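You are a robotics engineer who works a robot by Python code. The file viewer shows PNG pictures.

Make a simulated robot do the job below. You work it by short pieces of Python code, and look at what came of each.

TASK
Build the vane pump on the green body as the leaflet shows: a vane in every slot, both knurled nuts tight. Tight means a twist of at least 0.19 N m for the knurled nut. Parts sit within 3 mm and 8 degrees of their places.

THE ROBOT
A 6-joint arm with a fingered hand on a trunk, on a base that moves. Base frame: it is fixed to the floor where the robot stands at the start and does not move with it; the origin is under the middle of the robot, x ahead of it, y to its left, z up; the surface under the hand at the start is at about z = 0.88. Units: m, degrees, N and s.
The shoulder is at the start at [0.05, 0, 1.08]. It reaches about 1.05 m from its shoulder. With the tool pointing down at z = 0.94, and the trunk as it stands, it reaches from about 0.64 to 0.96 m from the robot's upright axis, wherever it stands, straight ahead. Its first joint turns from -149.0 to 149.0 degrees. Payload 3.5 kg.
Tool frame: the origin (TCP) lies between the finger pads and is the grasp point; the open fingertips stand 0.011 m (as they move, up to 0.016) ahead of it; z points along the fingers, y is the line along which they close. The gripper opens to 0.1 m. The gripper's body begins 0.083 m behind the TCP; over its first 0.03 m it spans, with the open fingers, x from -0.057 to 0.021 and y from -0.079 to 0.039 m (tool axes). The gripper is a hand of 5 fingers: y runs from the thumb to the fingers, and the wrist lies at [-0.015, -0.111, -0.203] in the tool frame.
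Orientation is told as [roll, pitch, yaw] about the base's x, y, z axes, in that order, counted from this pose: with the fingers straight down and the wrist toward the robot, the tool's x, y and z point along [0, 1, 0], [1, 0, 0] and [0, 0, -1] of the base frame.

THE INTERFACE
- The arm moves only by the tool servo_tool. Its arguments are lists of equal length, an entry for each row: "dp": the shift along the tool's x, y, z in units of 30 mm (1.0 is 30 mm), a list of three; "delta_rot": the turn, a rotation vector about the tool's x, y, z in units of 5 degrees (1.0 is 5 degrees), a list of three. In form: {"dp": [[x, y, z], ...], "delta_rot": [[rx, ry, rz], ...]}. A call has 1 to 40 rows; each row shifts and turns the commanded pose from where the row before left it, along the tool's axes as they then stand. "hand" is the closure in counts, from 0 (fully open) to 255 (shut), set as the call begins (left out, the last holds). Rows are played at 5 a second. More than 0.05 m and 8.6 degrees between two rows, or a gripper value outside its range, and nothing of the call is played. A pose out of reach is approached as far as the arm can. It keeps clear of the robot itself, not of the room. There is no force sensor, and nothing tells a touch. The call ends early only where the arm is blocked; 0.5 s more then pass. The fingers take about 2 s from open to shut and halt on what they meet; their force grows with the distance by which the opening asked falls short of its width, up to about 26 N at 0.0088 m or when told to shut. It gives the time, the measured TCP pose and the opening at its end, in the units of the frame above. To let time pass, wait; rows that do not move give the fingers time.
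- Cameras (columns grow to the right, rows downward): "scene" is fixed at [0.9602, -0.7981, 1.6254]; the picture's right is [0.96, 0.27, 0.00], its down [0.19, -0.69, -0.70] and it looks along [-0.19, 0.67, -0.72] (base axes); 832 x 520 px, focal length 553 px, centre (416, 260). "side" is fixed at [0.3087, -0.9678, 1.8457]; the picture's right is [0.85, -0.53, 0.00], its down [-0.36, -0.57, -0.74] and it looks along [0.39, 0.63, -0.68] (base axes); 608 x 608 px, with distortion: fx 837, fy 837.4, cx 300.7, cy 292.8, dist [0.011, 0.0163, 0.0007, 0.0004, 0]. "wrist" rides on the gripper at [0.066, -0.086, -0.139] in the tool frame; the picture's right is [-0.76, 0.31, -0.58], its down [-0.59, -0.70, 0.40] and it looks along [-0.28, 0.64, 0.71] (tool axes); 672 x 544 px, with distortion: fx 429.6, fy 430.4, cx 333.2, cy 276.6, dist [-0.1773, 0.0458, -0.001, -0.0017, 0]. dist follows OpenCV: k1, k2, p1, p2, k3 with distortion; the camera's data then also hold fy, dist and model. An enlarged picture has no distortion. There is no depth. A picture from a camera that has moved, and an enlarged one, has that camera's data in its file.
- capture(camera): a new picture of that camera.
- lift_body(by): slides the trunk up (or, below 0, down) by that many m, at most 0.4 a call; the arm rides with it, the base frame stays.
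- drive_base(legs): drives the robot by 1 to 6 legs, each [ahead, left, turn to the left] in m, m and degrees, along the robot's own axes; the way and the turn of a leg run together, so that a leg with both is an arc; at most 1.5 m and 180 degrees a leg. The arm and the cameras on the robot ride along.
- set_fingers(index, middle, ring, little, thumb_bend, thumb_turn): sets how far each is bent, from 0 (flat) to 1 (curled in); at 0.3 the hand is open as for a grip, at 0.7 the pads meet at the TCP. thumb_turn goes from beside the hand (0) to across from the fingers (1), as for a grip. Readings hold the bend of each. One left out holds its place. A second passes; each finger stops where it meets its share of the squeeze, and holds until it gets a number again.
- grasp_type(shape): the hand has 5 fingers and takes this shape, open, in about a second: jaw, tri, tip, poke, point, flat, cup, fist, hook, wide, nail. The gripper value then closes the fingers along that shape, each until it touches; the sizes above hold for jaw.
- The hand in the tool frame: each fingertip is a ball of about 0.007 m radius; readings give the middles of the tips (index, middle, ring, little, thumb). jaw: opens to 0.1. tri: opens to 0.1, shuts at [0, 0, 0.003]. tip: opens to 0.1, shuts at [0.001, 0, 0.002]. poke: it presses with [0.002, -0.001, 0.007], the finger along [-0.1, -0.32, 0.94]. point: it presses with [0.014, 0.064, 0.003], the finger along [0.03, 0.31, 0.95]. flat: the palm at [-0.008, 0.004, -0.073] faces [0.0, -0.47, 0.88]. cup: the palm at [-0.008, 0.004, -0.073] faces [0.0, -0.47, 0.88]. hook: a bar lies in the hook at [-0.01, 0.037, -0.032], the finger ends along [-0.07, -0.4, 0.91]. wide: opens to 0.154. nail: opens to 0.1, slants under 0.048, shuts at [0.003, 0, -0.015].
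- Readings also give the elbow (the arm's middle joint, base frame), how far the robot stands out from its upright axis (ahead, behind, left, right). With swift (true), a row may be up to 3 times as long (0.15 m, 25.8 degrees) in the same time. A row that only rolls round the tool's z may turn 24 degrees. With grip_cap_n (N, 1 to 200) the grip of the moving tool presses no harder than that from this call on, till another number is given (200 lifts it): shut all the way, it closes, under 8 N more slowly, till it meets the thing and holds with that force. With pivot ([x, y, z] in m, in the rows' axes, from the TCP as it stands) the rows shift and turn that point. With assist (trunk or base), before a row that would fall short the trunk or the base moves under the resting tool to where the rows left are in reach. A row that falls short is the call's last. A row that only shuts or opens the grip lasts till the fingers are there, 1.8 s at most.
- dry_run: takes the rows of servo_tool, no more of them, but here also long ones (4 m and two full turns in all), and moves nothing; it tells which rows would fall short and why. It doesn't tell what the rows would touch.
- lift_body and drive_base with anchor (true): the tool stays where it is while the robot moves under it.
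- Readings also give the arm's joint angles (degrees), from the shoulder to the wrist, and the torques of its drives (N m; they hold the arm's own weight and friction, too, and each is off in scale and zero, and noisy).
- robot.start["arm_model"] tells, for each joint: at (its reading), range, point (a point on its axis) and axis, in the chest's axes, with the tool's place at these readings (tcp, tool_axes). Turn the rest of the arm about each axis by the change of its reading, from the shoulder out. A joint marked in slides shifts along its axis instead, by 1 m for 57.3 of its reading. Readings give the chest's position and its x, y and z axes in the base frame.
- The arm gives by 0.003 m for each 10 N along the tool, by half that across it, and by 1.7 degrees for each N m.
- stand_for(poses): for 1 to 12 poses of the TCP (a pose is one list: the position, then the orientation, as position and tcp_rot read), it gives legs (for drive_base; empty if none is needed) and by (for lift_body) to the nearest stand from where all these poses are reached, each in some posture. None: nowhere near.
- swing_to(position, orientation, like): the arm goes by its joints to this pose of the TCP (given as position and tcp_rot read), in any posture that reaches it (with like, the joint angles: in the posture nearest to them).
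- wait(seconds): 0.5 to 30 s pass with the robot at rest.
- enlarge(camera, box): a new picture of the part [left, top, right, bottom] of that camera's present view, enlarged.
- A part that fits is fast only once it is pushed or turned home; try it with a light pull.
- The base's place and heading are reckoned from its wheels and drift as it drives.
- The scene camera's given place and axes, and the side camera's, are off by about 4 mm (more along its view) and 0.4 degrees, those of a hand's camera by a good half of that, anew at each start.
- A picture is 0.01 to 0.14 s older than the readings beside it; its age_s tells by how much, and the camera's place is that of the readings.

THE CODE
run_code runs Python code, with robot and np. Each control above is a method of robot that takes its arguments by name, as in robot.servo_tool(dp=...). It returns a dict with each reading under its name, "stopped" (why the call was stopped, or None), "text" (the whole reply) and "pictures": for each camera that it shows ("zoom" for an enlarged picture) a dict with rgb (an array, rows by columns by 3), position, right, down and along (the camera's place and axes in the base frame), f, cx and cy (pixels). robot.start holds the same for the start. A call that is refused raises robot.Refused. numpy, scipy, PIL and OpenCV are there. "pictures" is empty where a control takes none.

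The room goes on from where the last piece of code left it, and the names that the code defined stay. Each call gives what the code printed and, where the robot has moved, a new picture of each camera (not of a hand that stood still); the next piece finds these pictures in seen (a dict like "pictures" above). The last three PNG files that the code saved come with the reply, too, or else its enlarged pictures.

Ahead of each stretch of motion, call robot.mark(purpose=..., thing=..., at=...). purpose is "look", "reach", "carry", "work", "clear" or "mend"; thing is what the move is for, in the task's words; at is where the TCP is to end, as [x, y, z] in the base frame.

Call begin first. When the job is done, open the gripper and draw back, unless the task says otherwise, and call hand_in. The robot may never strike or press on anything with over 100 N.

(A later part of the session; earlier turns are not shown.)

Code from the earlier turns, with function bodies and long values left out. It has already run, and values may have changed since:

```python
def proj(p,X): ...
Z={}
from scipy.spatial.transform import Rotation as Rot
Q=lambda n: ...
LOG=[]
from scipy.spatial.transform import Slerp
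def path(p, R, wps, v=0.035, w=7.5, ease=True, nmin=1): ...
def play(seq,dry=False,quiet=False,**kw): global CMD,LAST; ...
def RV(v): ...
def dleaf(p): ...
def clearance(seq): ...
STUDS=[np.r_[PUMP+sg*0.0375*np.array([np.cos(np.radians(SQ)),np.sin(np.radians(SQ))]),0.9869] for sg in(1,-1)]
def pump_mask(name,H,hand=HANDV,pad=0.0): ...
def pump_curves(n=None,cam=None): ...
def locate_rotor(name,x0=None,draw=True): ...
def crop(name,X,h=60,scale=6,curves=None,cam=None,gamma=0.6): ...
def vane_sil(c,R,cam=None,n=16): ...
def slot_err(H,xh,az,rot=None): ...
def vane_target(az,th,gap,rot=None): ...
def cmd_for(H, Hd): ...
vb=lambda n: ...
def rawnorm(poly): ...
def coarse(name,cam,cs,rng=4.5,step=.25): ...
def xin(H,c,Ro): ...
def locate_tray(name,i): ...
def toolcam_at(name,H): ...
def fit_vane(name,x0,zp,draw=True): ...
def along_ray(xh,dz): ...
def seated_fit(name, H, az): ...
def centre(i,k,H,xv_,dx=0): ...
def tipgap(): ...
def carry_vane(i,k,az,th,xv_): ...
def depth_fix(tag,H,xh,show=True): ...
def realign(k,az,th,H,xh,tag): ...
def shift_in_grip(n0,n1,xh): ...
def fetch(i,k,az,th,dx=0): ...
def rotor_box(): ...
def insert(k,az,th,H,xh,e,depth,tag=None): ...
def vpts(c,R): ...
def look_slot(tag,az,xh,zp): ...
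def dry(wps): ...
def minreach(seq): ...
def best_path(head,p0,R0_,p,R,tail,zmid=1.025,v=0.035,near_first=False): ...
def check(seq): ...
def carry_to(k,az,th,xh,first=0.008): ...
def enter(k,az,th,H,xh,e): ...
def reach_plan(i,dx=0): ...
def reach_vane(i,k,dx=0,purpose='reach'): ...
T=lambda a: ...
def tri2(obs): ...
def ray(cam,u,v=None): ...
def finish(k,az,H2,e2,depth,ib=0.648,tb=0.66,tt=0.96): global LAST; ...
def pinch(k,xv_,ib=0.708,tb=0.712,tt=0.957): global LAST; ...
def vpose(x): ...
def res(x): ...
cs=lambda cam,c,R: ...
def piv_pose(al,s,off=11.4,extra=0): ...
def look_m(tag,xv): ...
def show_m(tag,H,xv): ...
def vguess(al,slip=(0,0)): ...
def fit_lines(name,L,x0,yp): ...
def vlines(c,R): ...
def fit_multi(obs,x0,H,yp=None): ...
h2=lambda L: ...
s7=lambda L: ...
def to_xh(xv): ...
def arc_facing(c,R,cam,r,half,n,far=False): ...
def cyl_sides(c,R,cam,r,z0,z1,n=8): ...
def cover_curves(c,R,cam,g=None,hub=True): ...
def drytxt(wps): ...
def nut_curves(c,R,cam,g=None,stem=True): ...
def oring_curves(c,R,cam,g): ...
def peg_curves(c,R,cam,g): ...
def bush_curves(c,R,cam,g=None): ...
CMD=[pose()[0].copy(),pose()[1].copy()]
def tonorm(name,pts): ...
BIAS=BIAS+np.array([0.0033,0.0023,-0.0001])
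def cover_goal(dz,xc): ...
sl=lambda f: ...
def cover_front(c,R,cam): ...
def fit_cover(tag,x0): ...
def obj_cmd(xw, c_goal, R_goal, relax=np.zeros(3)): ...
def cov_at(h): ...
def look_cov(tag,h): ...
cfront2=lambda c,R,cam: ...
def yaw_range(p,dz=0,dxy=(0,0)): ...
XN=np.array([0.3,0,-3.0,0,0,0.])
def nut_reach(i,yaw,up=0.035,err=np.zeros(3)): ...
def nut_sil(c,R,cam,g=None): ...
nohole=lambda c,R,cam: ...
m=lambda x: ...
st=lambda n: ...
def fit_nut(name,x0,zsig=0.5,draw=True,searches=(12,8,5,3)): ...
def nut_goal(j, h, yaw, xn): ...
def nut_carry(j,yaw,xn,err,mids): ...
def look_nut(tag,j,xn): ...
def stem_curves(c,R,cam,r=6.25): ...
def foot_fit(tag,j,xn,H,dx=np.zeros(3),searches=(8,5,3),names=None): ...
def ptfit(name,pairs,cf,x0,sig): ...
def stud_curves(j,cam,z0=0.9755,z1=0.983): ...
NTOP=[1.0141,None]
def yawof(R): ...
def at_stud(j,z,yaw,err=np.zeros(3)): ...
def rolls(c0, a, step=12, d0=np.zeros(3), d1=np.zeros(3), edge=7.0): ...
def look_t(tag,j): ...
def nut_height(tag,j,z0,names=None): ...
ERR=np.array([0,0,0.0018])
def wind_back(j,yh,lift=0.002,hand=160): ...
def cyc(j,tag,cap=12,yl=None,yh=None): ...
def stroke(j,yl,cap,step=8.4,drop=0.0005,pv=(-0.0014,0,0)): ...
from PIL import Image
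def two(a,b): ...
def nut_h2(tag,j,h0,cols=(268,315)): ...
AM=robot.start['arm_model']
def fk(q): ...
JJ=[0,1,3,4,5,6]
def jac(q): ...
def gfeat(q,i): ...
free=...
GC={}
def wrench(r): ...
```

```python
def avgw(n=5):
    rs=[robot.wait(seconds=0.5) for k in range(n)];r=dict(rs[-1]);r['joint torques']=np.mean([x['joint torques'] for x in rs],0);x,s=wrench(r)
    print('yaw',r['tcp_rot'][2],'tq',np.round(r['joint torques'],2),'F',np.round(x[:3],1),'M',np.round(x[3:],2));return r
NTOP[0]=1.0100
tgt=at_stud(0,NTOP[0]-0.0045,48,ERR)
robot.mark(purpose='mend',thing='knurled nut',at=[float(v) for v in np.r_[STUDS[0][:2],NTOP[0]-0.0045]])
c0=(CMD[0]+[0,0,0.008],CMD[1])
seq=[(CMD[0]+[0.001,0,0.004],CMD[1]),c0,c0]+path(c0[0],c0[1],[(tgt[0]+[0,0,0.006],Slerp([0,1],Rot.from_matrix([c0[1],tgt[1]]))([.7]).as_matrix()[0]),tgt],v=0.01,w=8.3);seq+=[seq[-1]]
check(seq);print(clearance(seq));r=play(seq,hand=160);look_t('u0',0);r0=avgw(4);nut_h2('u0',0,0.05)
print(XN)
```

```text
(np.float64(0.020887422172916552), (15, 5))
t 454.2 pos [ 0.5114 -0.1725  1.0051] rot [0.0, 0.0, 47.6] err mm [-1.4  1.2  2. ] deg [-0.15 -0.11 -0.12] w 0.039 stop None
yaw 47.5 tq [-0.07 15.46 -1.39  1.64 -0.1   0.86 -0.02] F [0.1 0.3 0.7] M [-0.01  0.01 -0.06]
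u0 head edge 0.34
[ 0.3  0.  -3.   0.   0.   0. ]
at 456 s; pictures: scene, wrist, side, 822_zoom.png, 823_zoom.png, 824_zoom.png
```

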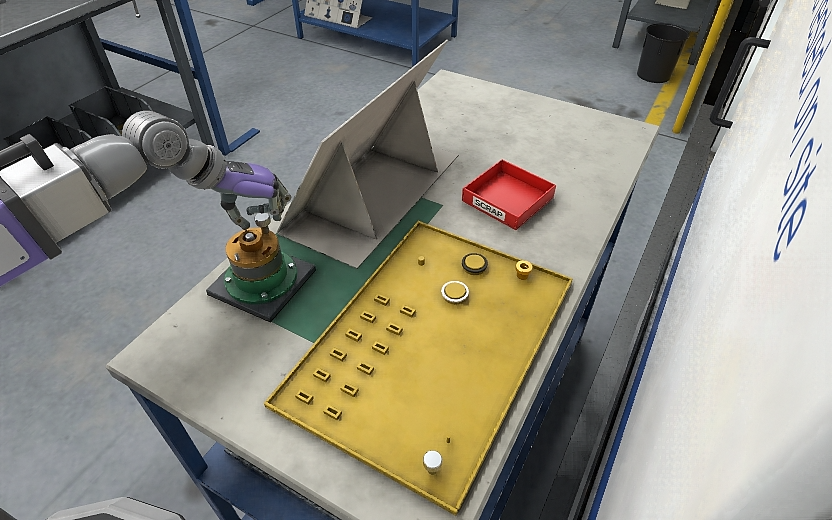

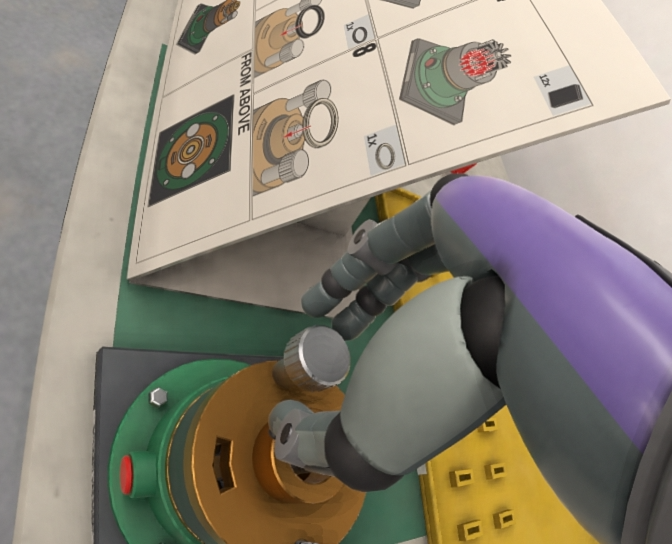

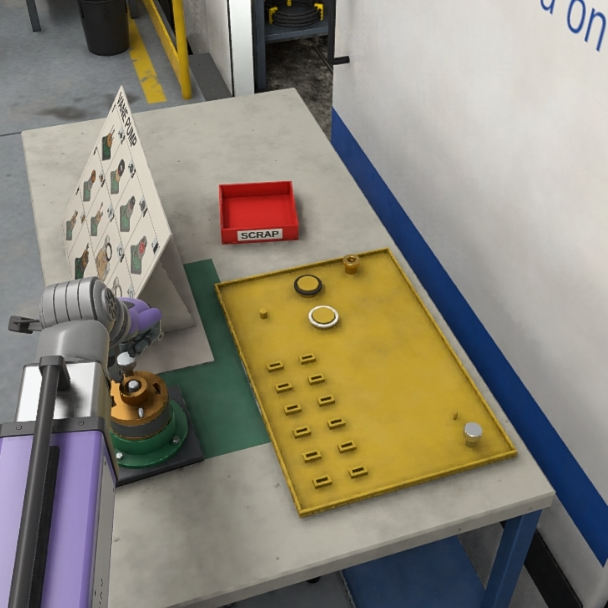

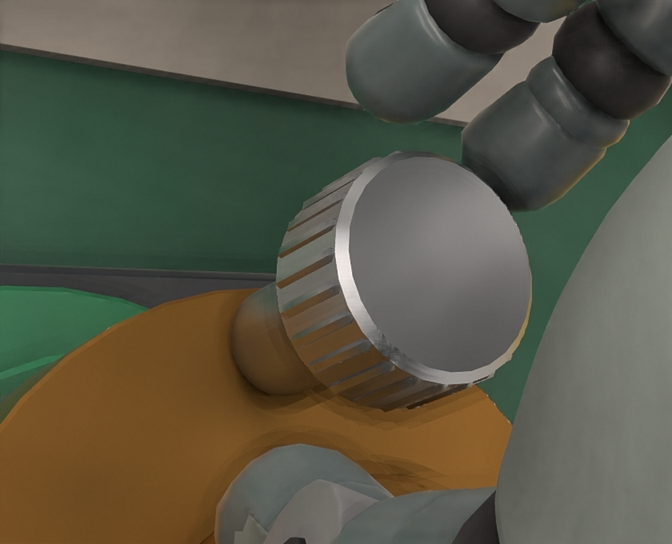

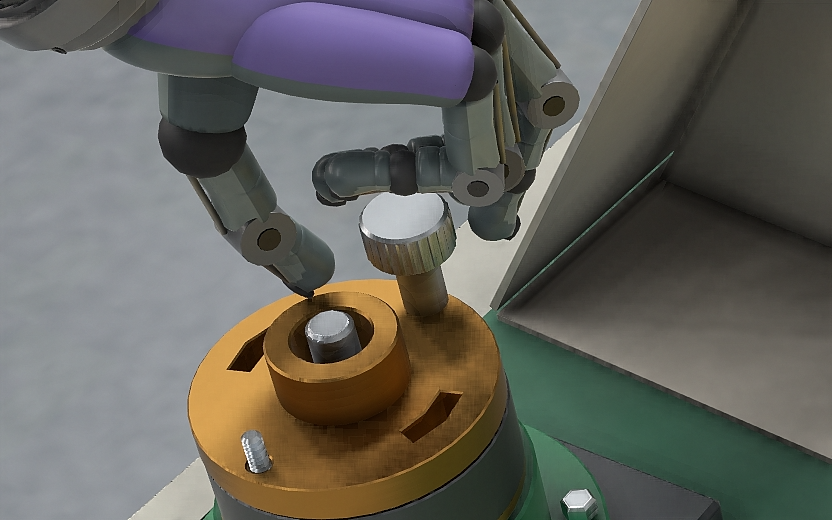

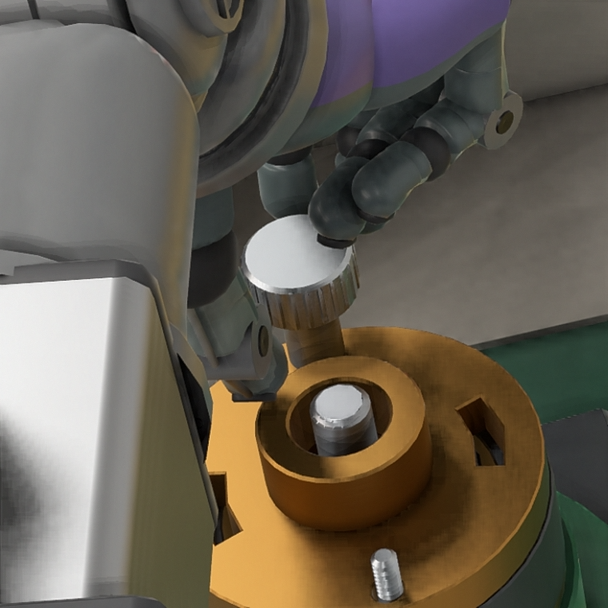

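```python
xn=fit_nut('u0',np.array([-1.5,1,-4.5,0,0,0]),zsig=1.0)
tags=['t8','t11','t13','t14','u0']
rows=[np.hstack([Z[t+'sd']['rgb'][240:380,235:365] for t in tags]),np.hstack([Z[t+'sc']['rgb'][200:340,345:475] for t in tags])]
im=np.vstack(rows).astype(float);im=255*(im/255)**0.6
Image.fromarray(im.astype(np.uint8)).resize((1950,840),Image.BICUBIC).save('d1.png')
def nut_h3(tag,j,h0,cols=(268,300)):
    n=tag+'sd';cam=Q(n)
    a=arc_facing(np.r_[STUDS[j][:2],1.01],np.eye(3),cam,11.5,60,60);u=proj(cam,a);idx=np.where((u[:,0]>cols[0])&(u[:,0]<cols[1]))[0];uu=u[idx];im=Z[n]['rgb'].astype(float).mean(2)
    from scipy.ndimage import map_coordinates
    d=np.arange(-10,14,0.25);pr=np.mean([map_coordinates(im,[p[1]+d,p[0]+0*d],order=1) for p in uu],0);g=-np.gradient(pr);g=np.clip(g,0,None)**3;print(tag,round((g*d).sum()/g.sum()/3.3,2))
for t in ['t8','t9','t11','t13','t14','u0']: nut_h3(t,0,0)
```

```text
fit [-1.93  1.83 -2.94  0.53  0.05] n 180 of 190 medabs 0.37 sd [0.06 0.07 0.13 0.08 0.1 ]
t8 0.45
t9 1.5
t11 1.03
t13 1.23
t14 2.1
u0 0.44
at 456 s; pictures: ov.png, d1.png
```

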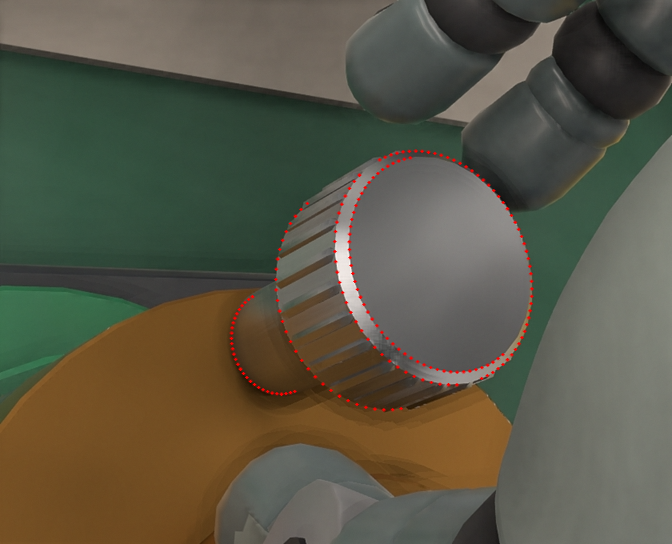

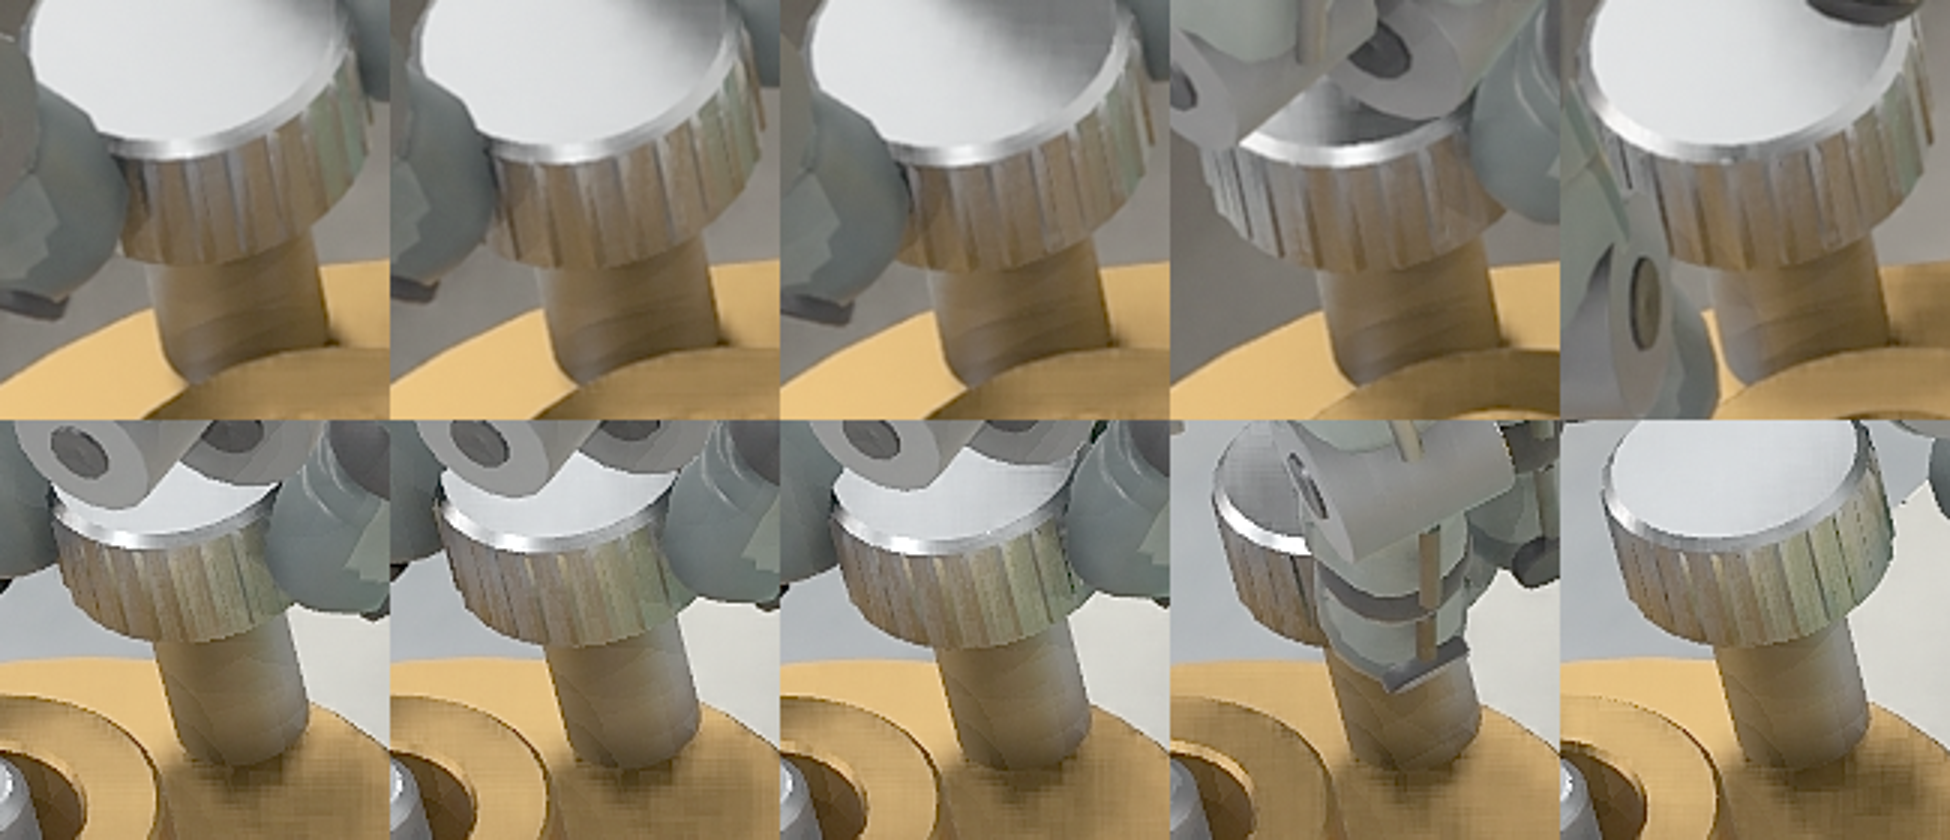

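```python
robot.mark(purpose='work',thing='knurled nut',at=[float(v) for v in np.r_[STUDS[0][:2],NTOP[0]-0.0045]])
d=(xn[:3]-np.array([0.8,-0.3,-4.3]))*1e-3;c1=(CMD[0]+CMD[1]@d,CMD[1])
r=play([c1,c1,c1,c1,c1,c1],hand=255,grip_cap_n=200);r1=avgw(5);print(r1['fingertips']);look_t('u1',0)
def twist(a,n=3,dx=0.0):
    seq=[(CMD[0]+CMD[1]@np.array([dx,0,0])*(k+1)/n,CMD[1]@RV([0,0,a*(k+1)/n])) for k in range(n)];check(seq);return play(seq)
r=twist(16);r2=avgw(5);print(r2['fingertips']);look_t('u2',0)
```

```text
t 457.9 pos [ 0.5158 -0.1725  1.0045] rot [0.2, 0.1, 47.5] err mm [-0.5  1.4  2.8] deg [-0.09  0.11 -0.22] w 0.0197 stop None
yaw 47.4 tq [-0.25 16.08 -1.34  0.45 -0.01  0.79 -0.04] F [ 0.1 -0.9 -0.5] M [-0.01  0.02 -0.08]
[[0.0103, 0.0147, 0.0036], [-0.009, 0.0136, 0.003], [-0.0232, -0.0199, -0.055], [-0.032, -0.0167, -0.0629], [-0.0014, -0.0166, 0.0021]]
t 461.5 pos [ 0.5154 -0.1722  1.004 ] rot [0.3, 0.0, 31.8] err mm [-0.9  1.7  2.3] deg [0.11 0.05 0.08] w 0.0128 stop None
yaw 31.4 tq [-2.13 16.74 -1.2   6.57  0.21  1.92  0.29] F [5.4 2.9 0.3] M [-0.02  0.    0.06]
[[0.0138, 0.0135, 0.0028], [-0.0099, 0.008, 0.0013], [-0.0232, -0.0199, -0.055], [-0.032, -0.0167, -0.0629], [-0.0007, -0.0169, 0.0019]]
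at 464 s; pictures: scene, wrist, side, 846_zoom.png, 847_zoom.png, 848_zoom.png
```

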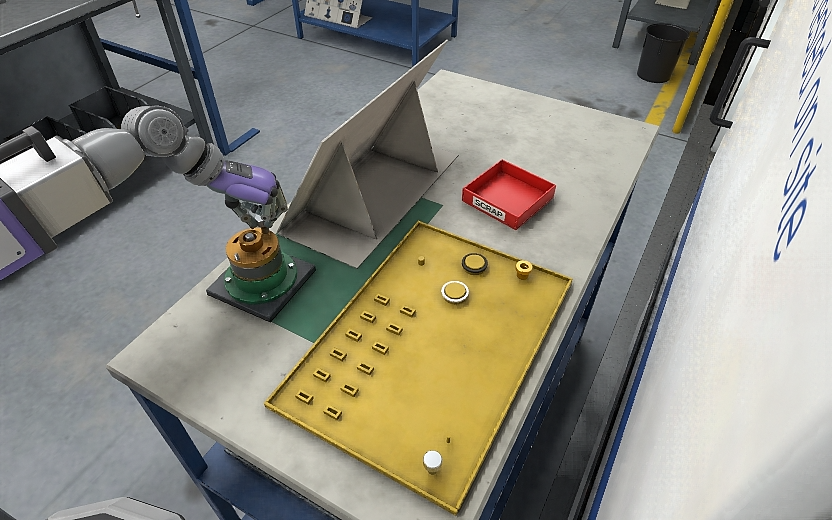

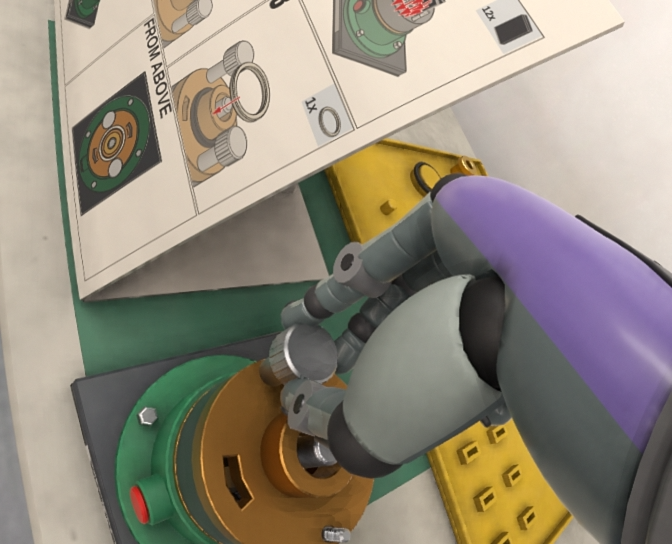

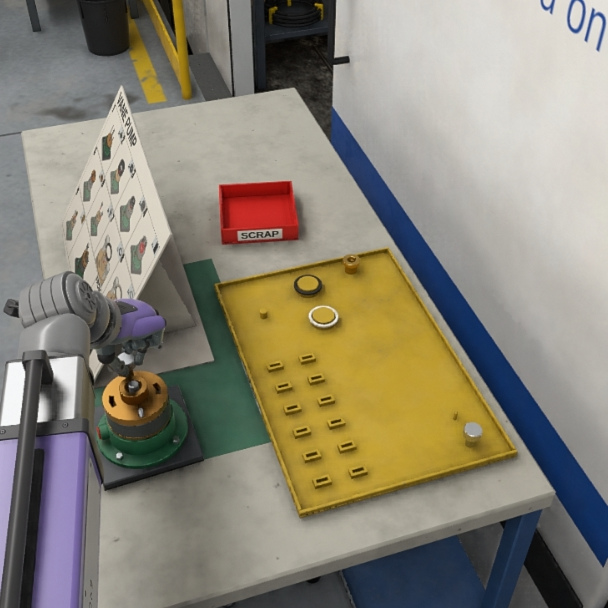

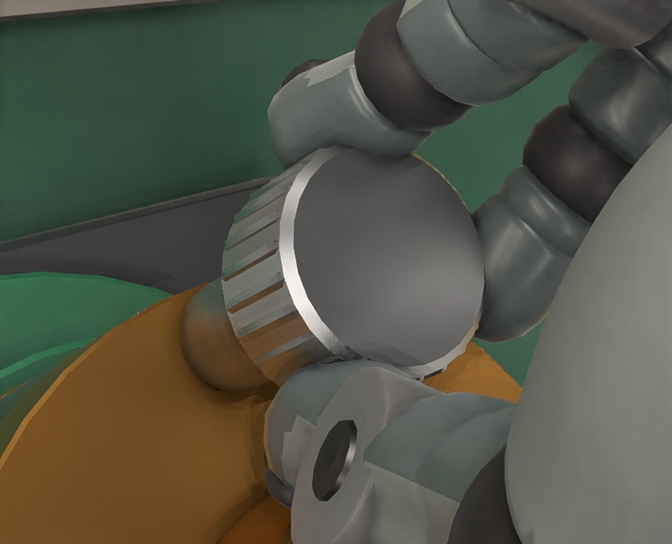

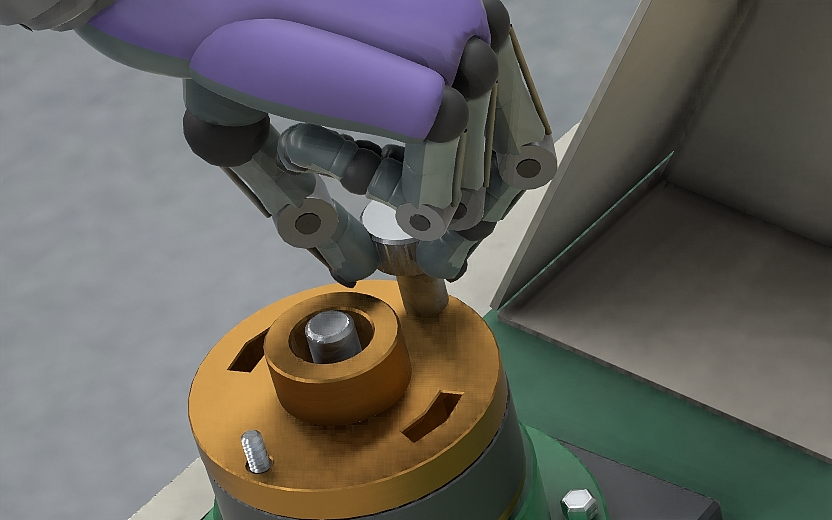

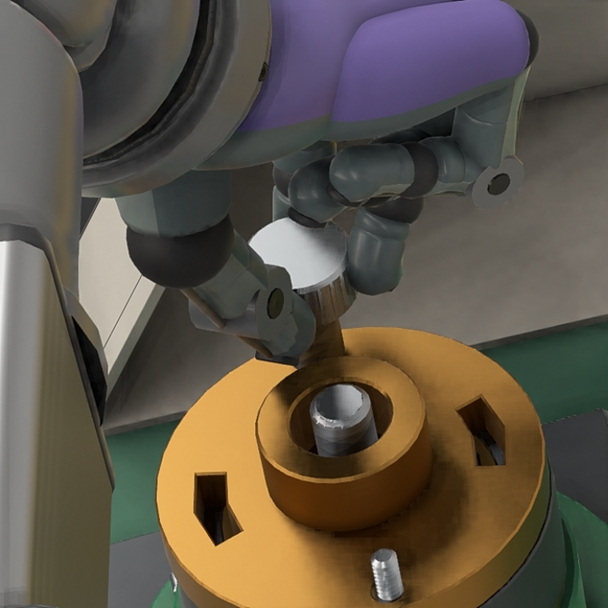

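```python
from scipy.ndimage import map_coordinates
def unwrap(n,j,cam=None,c=None,R=np.eye(3),a0=None,span=80,ztop=1.0102):
    cam=Q(n) if cam is None else cam;c=np.r_[STUDS[j][:2],ztop] if c is None else c
    v=R.T@(np.array(cam['position'])-c);a0=np.degrees(np.arctan2(v[1],v[0])) if a0 is None else a0
    az=np.radians(a0+np.arange(-span,span,0.25));zs=np.linspace(0.001,-0.015,60)
    P=np.array([[12.7e-3*np.cos(az),12.7e-3*np.sin(az),z+0*az] for z in zs]).transpose(0,2,1).reshape(-1,3)@R.T+c;uv=proj(cam,P);im=Z[n]['rgb'].astype(float)
    return np.dstack([map_coordinates(im[...,k],[uv[:,1],uv[:,0]],order=3).reshape(len(zs),-1) for k in range(3)])
tags=['t12','t13','t14','u0','u1','u2']
im=np.vstack([np.hstack([unwrap(t+'sc',0),unwrap(t+'sd',0)]) for t in tags]);im=255*(np.clip(im,0,255)/255)**0.7
Image.fromarray(im.astype(np.uint8)).resize((1920,1080),Image.BICUBIC).save('d1.png')
a=np.hstack([Z[t]['rgb'] for t in['u1','u2']]);Image.fromarray(a).save('d2.png')
```

```text
at 464 s; pictures: d1.png, d2.png
```

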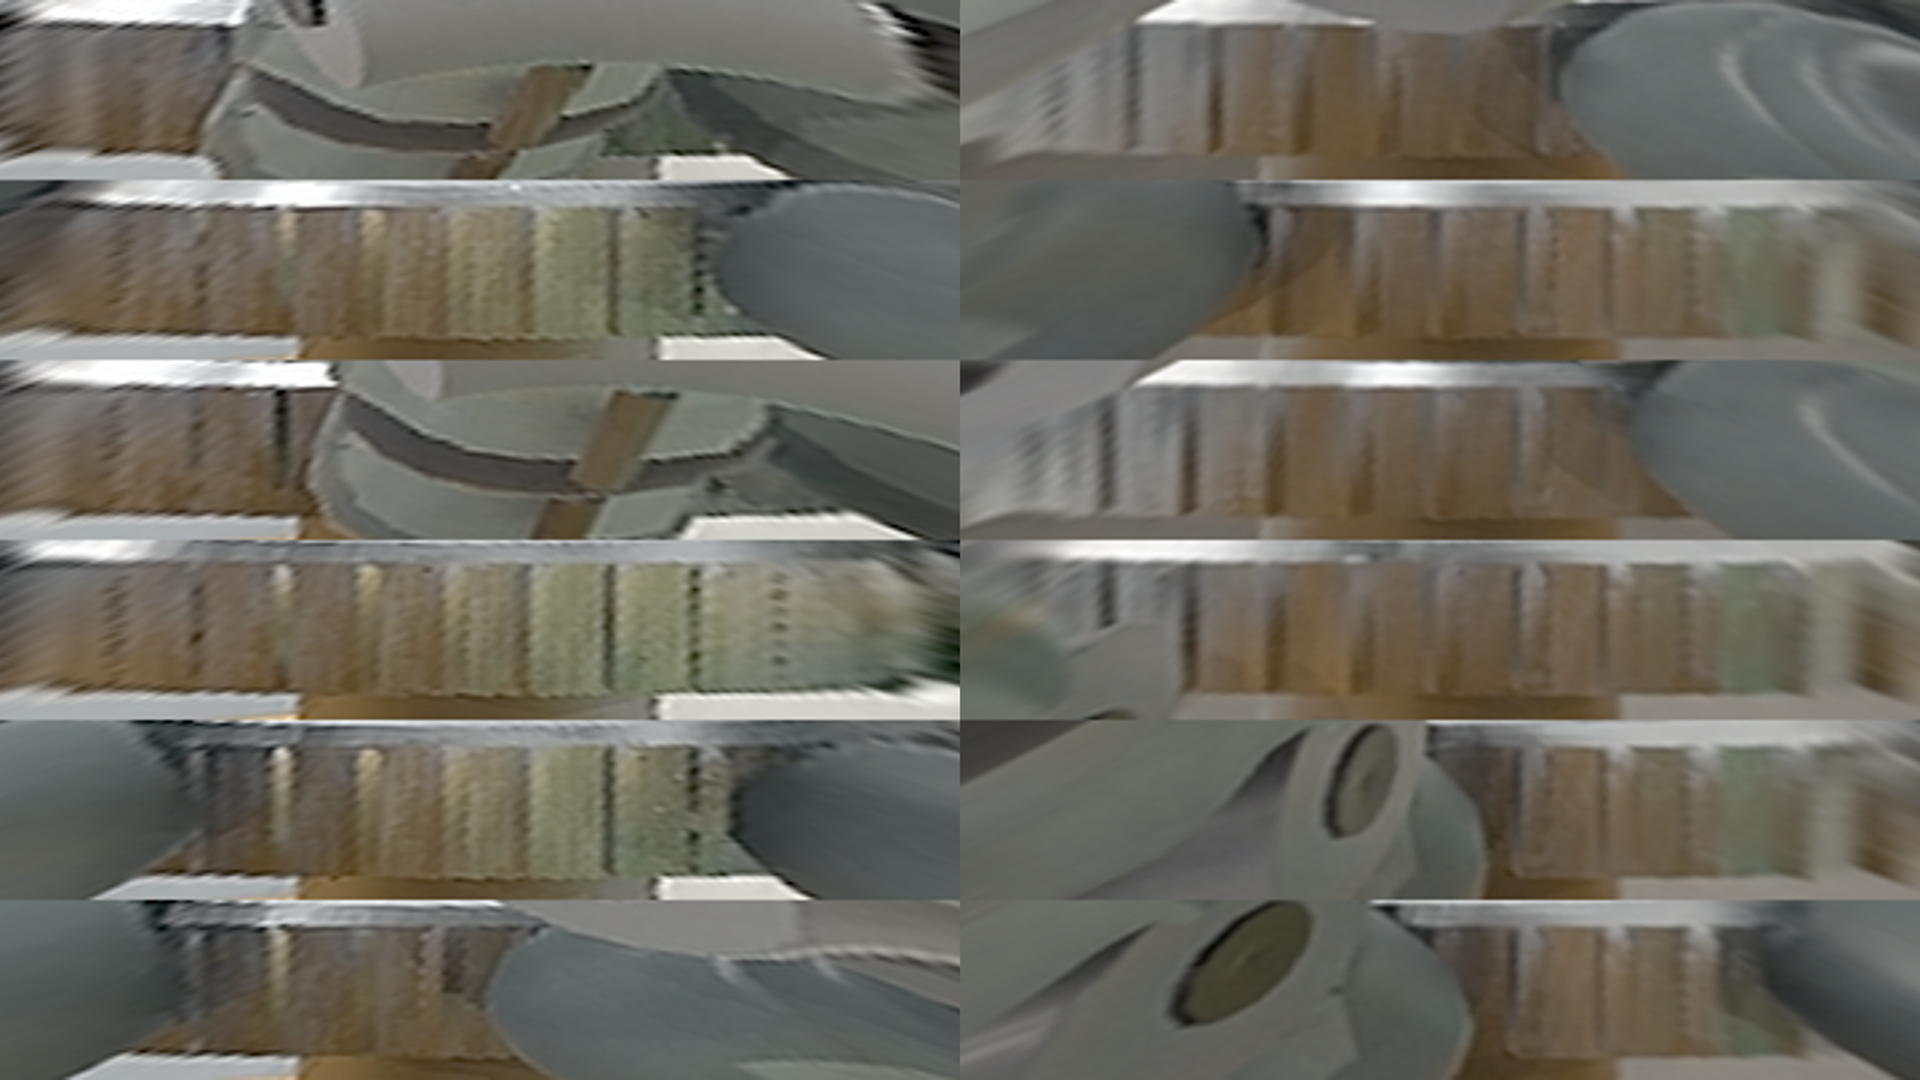

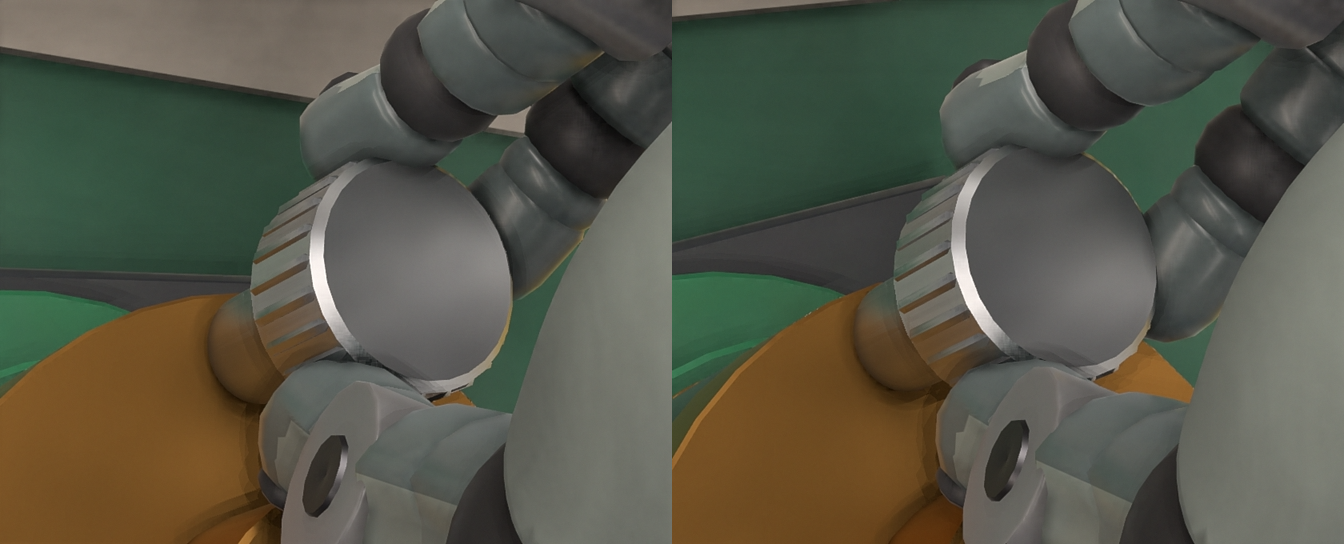

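```python
print(LOG[-1][2]['joint torques'],LOG[-1][2]['fingertips'],LOG[-1][2]['bend']);print(LOG[-2][2]['bend'])
r3=avgw(6);print(r3['fingertips'])
np.set_printoptions(linewidth=160,suppress=True);print(np.round(jac(r3['joint angles']),3))
for r in(r0,r1,r2,r3):
    q=r['joint angles'];print(q,np.round([r['joint torques'][i]-gfeat(q,i)@GC[i][0] for i in JJ],3))
for t in['u1','u2']: fit_nut(t,np.array([0.8 if t=='u1' else 3,0,-4.3,0,0,0]),zsig=1.0,draw=False,searches=(8,5,3))
```

```text
[1.12, 15.92, -1.4, 1.78, -0.58, 0.72, 0.04] [[0.0097, 0.0127, 0.0029], [-0.009, 0.0136, 0.003], [-0.0232, -0.0199, -0.055], [-0.032, -0.0167, -0.0629], [-0.0048, -0.017, 0.002]] [0.65, 0.66, 1.0, 1.0, 0.65, 1.0]
[0.62, 0.62, 0.94, 0.96, 0.61, 1.0]
yaw 31.6 tq [-3.21 16.84 -1.33  9.96  0.61  2.68  0.36] F [8.5 5.  1. ] M [-0.02  0.02 -0.01]
[[0.0106, 0.0144, 0.0044], [-0.0102, 0.0091, 0.002], [-0.0232, -0.0199, -0.055], [-0.032, -0.0167, -0.0629], [-0.0008, -0.0164, 0.0019]]
[[-0.562  0.322 -0.003 -0.004  0.002  1.   ]
 [ 0.096  0.136 -0.645 -0.827  0.562 -0.004]
 [ 0.561  0.825 -0.067  0.     0.     0.   ]
 [ 0.175 -0.115  0.05   0.561  0.825 -0.067]
 [ 0.143  0.153 -0.094 -0.78   0.499 -0.376]
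 [ 0.033  0.012 -0.009 -0.     0.602  0.799]]
[-64.3, 94.2, 0.0, 3.2, -10.9, -58.6, 18.6] [-0.018 -0.462  0.236  0.017  0.02  -0.045]
[-63.9, 94.0, 0.0, 3.3, -10.6, -58.3, 18.2] [-0.202  0.111 -0.861  0.1   -0.057 -0.06 ]
[-66.8, 93.9, 0.0, 3.8, -22.0, -63.7, 38.9] [-2.082  0.629  5.306  0.588  1.19   0.27 ]
[-66.8, 93.9, 0.0, 3.8, -21.9, -63.7, 38.7] [-3.156  0.729  8.703  0.983  1.948  0.345]
fit [ 0.74 -1.1  -4.12  0.59 -0.05] n 169 of 190 medabs 0.44 sd [0.06 0.07 0.13 0.07 0.09]
fit [ 3.09  0.21 -4.02 -3.15  0.68] n 73 of 190 medabs 0.78 sd [0.11 0.14 0.24 0.2  0.16]
at 467 s; pictures: scene, wrist, side
```

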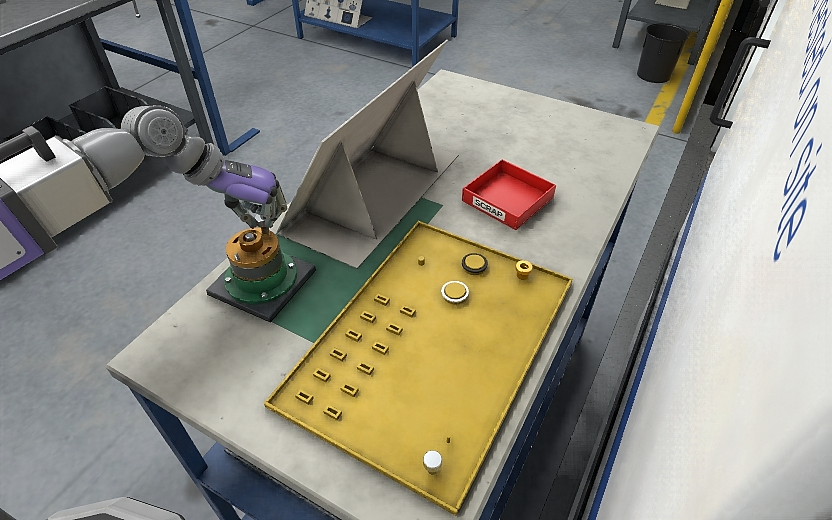

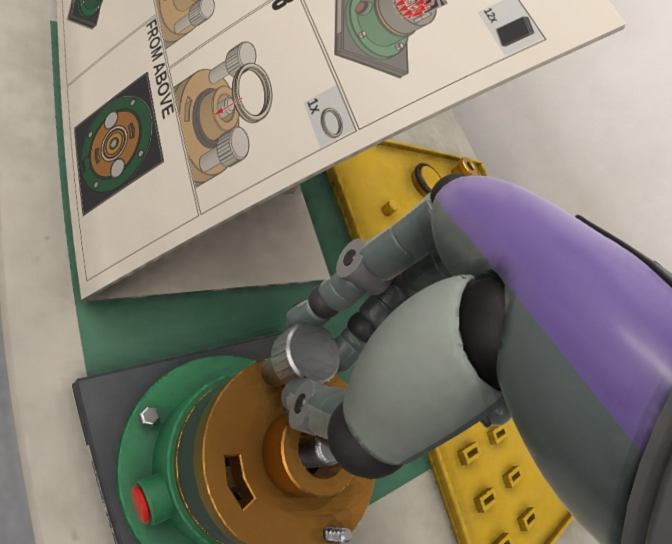

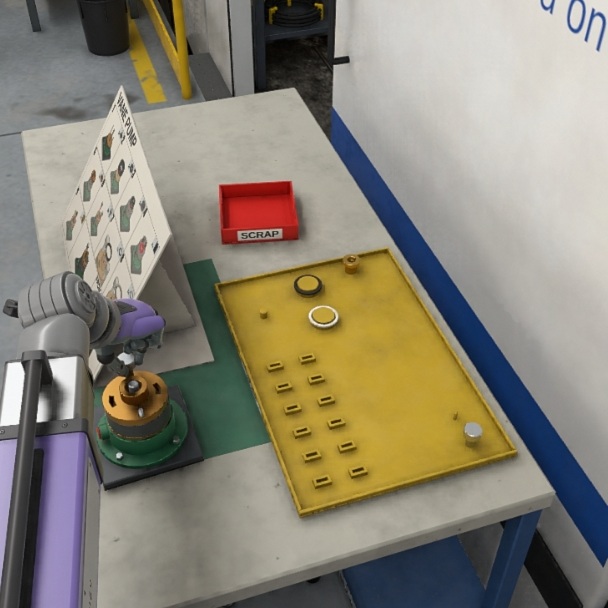

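```python
def resid(r): 
    q=r['joint angles'];return np.array([r['joint torques'][i]-gfeat(q,i)@GC[i][0] for i in JJ])
def show(r):
    x,s=wrench(r);f=np.array(r['fingertips'])*1e3;print(r['time_s'],'res',np.round(resid(r),2),'F',np.round(x[:3],1),'M',np.round(x[3:],2),f[0],f[1],f[4])
r=twist(35,3);show(r)
for k in range(2): show(robot.wait(seconds=0.5))
look_t('u3',0)
def flutes(tags,j,**kw):
    im=np.vstack([np.hstack([unwrap(t+'sc',j,**kw),unwrap(t+'sd',j,**kw)]) for t in tags]);im=255*(np.clip(im,0,255)/255)**0.7
    Image.fromarray(im.astype(np.uint8)).resize((1920,180*len(tags)),Image.BICUBIC).save('d1.png')
flutes(['u0','u2','u3'],0);Image.fromarray(Z['u3']['rgb']).save('d2.png')
```

```text
t 468.3 pos [ 0.5163 -0.1742  1.0045] rot [0.3, -0.1, -3.2] err mm [ 0.  -0.3  2.8] deg [ 0.14 -0.23  0.08] w 0.0125 stop None
468.3 res [-0.74  0.87  4.67  0.01  0.91  0.26] F [ 4.5  0.9 -0.3] M [-0.01 -0.03  0.15] [10.6 12.2  2.3] [-8.2 11.1  2.5] [ -6.5 -15.2   1.4]
468.8 res [-0.31  1.27  5.41 -0.1   1.1   0.36] F [ 5.1  1.7 -0.6] M [-0.01 -0.    0.21] [10.6 12.2  2.3] [-8.  10.7  3.2] [ -6.5 -15.2   1.4]
469.3 res [-0.21  1.22  5.77 -0.08  1.04  0.36] F [ 5.3  1.8 -0.4] M [ 0.01 -0.05  0.25] [10.6 12.2  2.3] [-8.  10.7  3.2] [ -6.5 -15.2   1.4]
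at 469 s; pictures: scene, wrist, side, d1.png, d2.png
```

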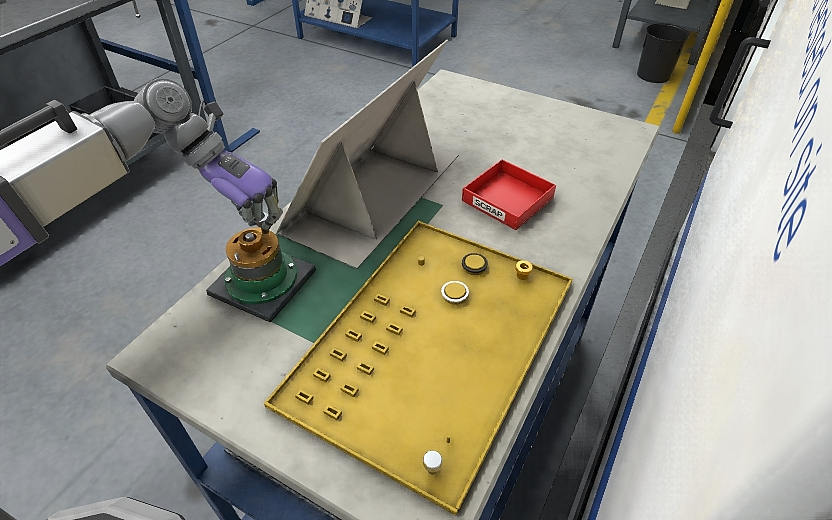

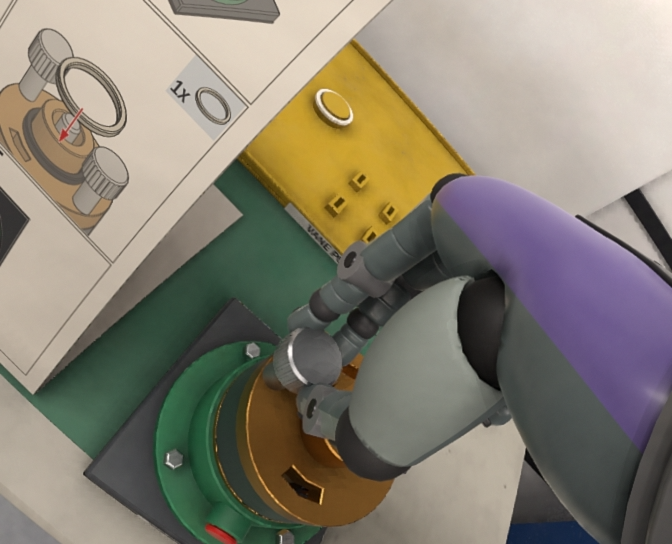

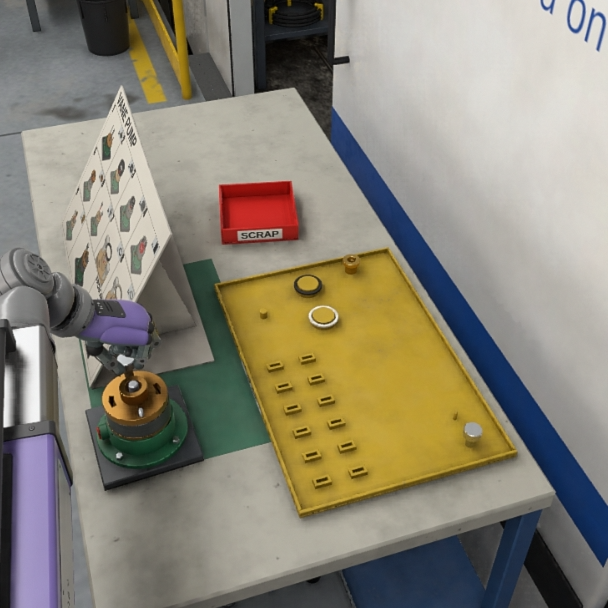

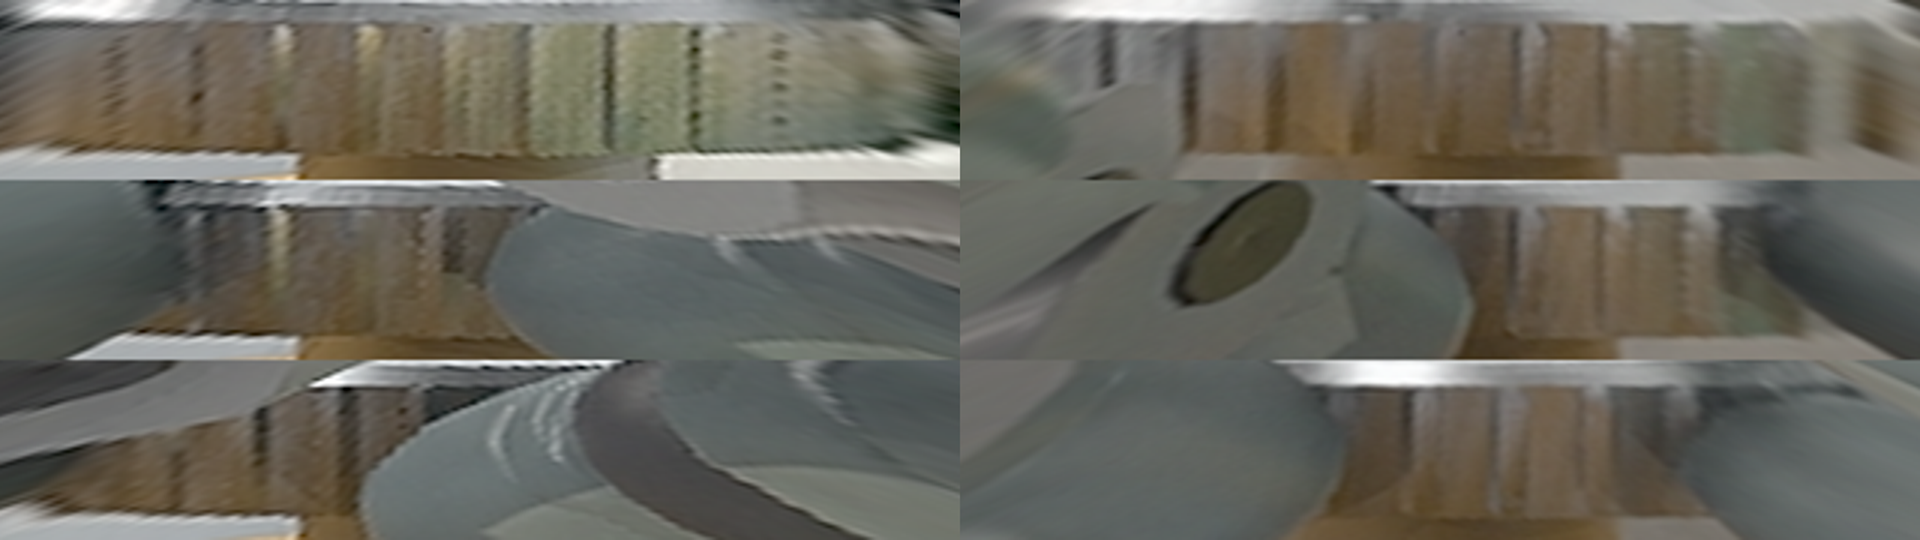

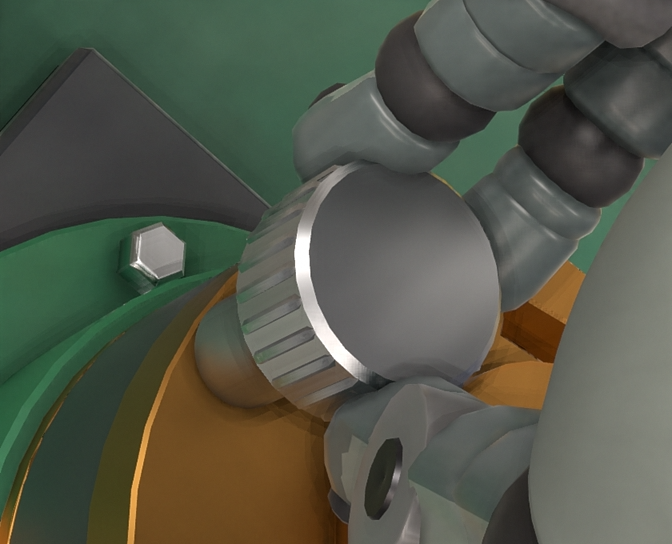

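```python
r4=avgw(5);show(r4)
r=twist(12,2);show(r);r5=avgw(4);show(r5)
look_t('u4',0);flutes(['u0','u2','u3','u4'],0);Image.fromarray(Z['u4']['rgb']).save('d2.png')
```

```text
yaw -3.3 tq [-0.37 18.11 -1.32  7.27 -0.75  1.54  0.36] F [ 5.7  1.8 -0.3] M [ 0.01 -0.03  0.19]
471.8 res [-0.32  1.29  6.16 -0.02  1.19  0.34] F [ 5.7  1.8 -0.3] M [ 0.01 -0.03  0.19] [10.6 12.2  2.3] [-10.6  10.    1.9] [ -5.6 -15.2   1. ]
t 472.6 pos [ 0.5158 -0.1739  1.0033] rot [0.2, 0.1, -15.1] err mm [-0.5  0.   1.6] deg [ 0.07 -0.07  0.18] w 0.0122 stop None
472.6 res [-0.05  2.77  7.13 -0.45  1.5   0.55] F [ 7.   1.2 -2.6] M [-0.01  0.03  0.32] [10.6 12.2  2.3] [-9.5 10.   1.5] [ -8.2 -14.    1.8]
yaw -15.3 tq [-0.34 20.18 -1.23  9.04 -1.16  1.78  0.46] F [ 7.6  1.  -2.8] M [-0.   -0.05  0.23]
474.6 res [-0.28  3.04  8.02 -0.4   1.58  0.44] F [ 7.6  1.  -2.8] M [-0.   -0.05  0.23] [10.6 12.2  2.3] [-9.5 10.   1.5] [ -8.2 -14.    1.8]
at 475 s; pictures: scene, wrist, side, d1.png, d2.png
```

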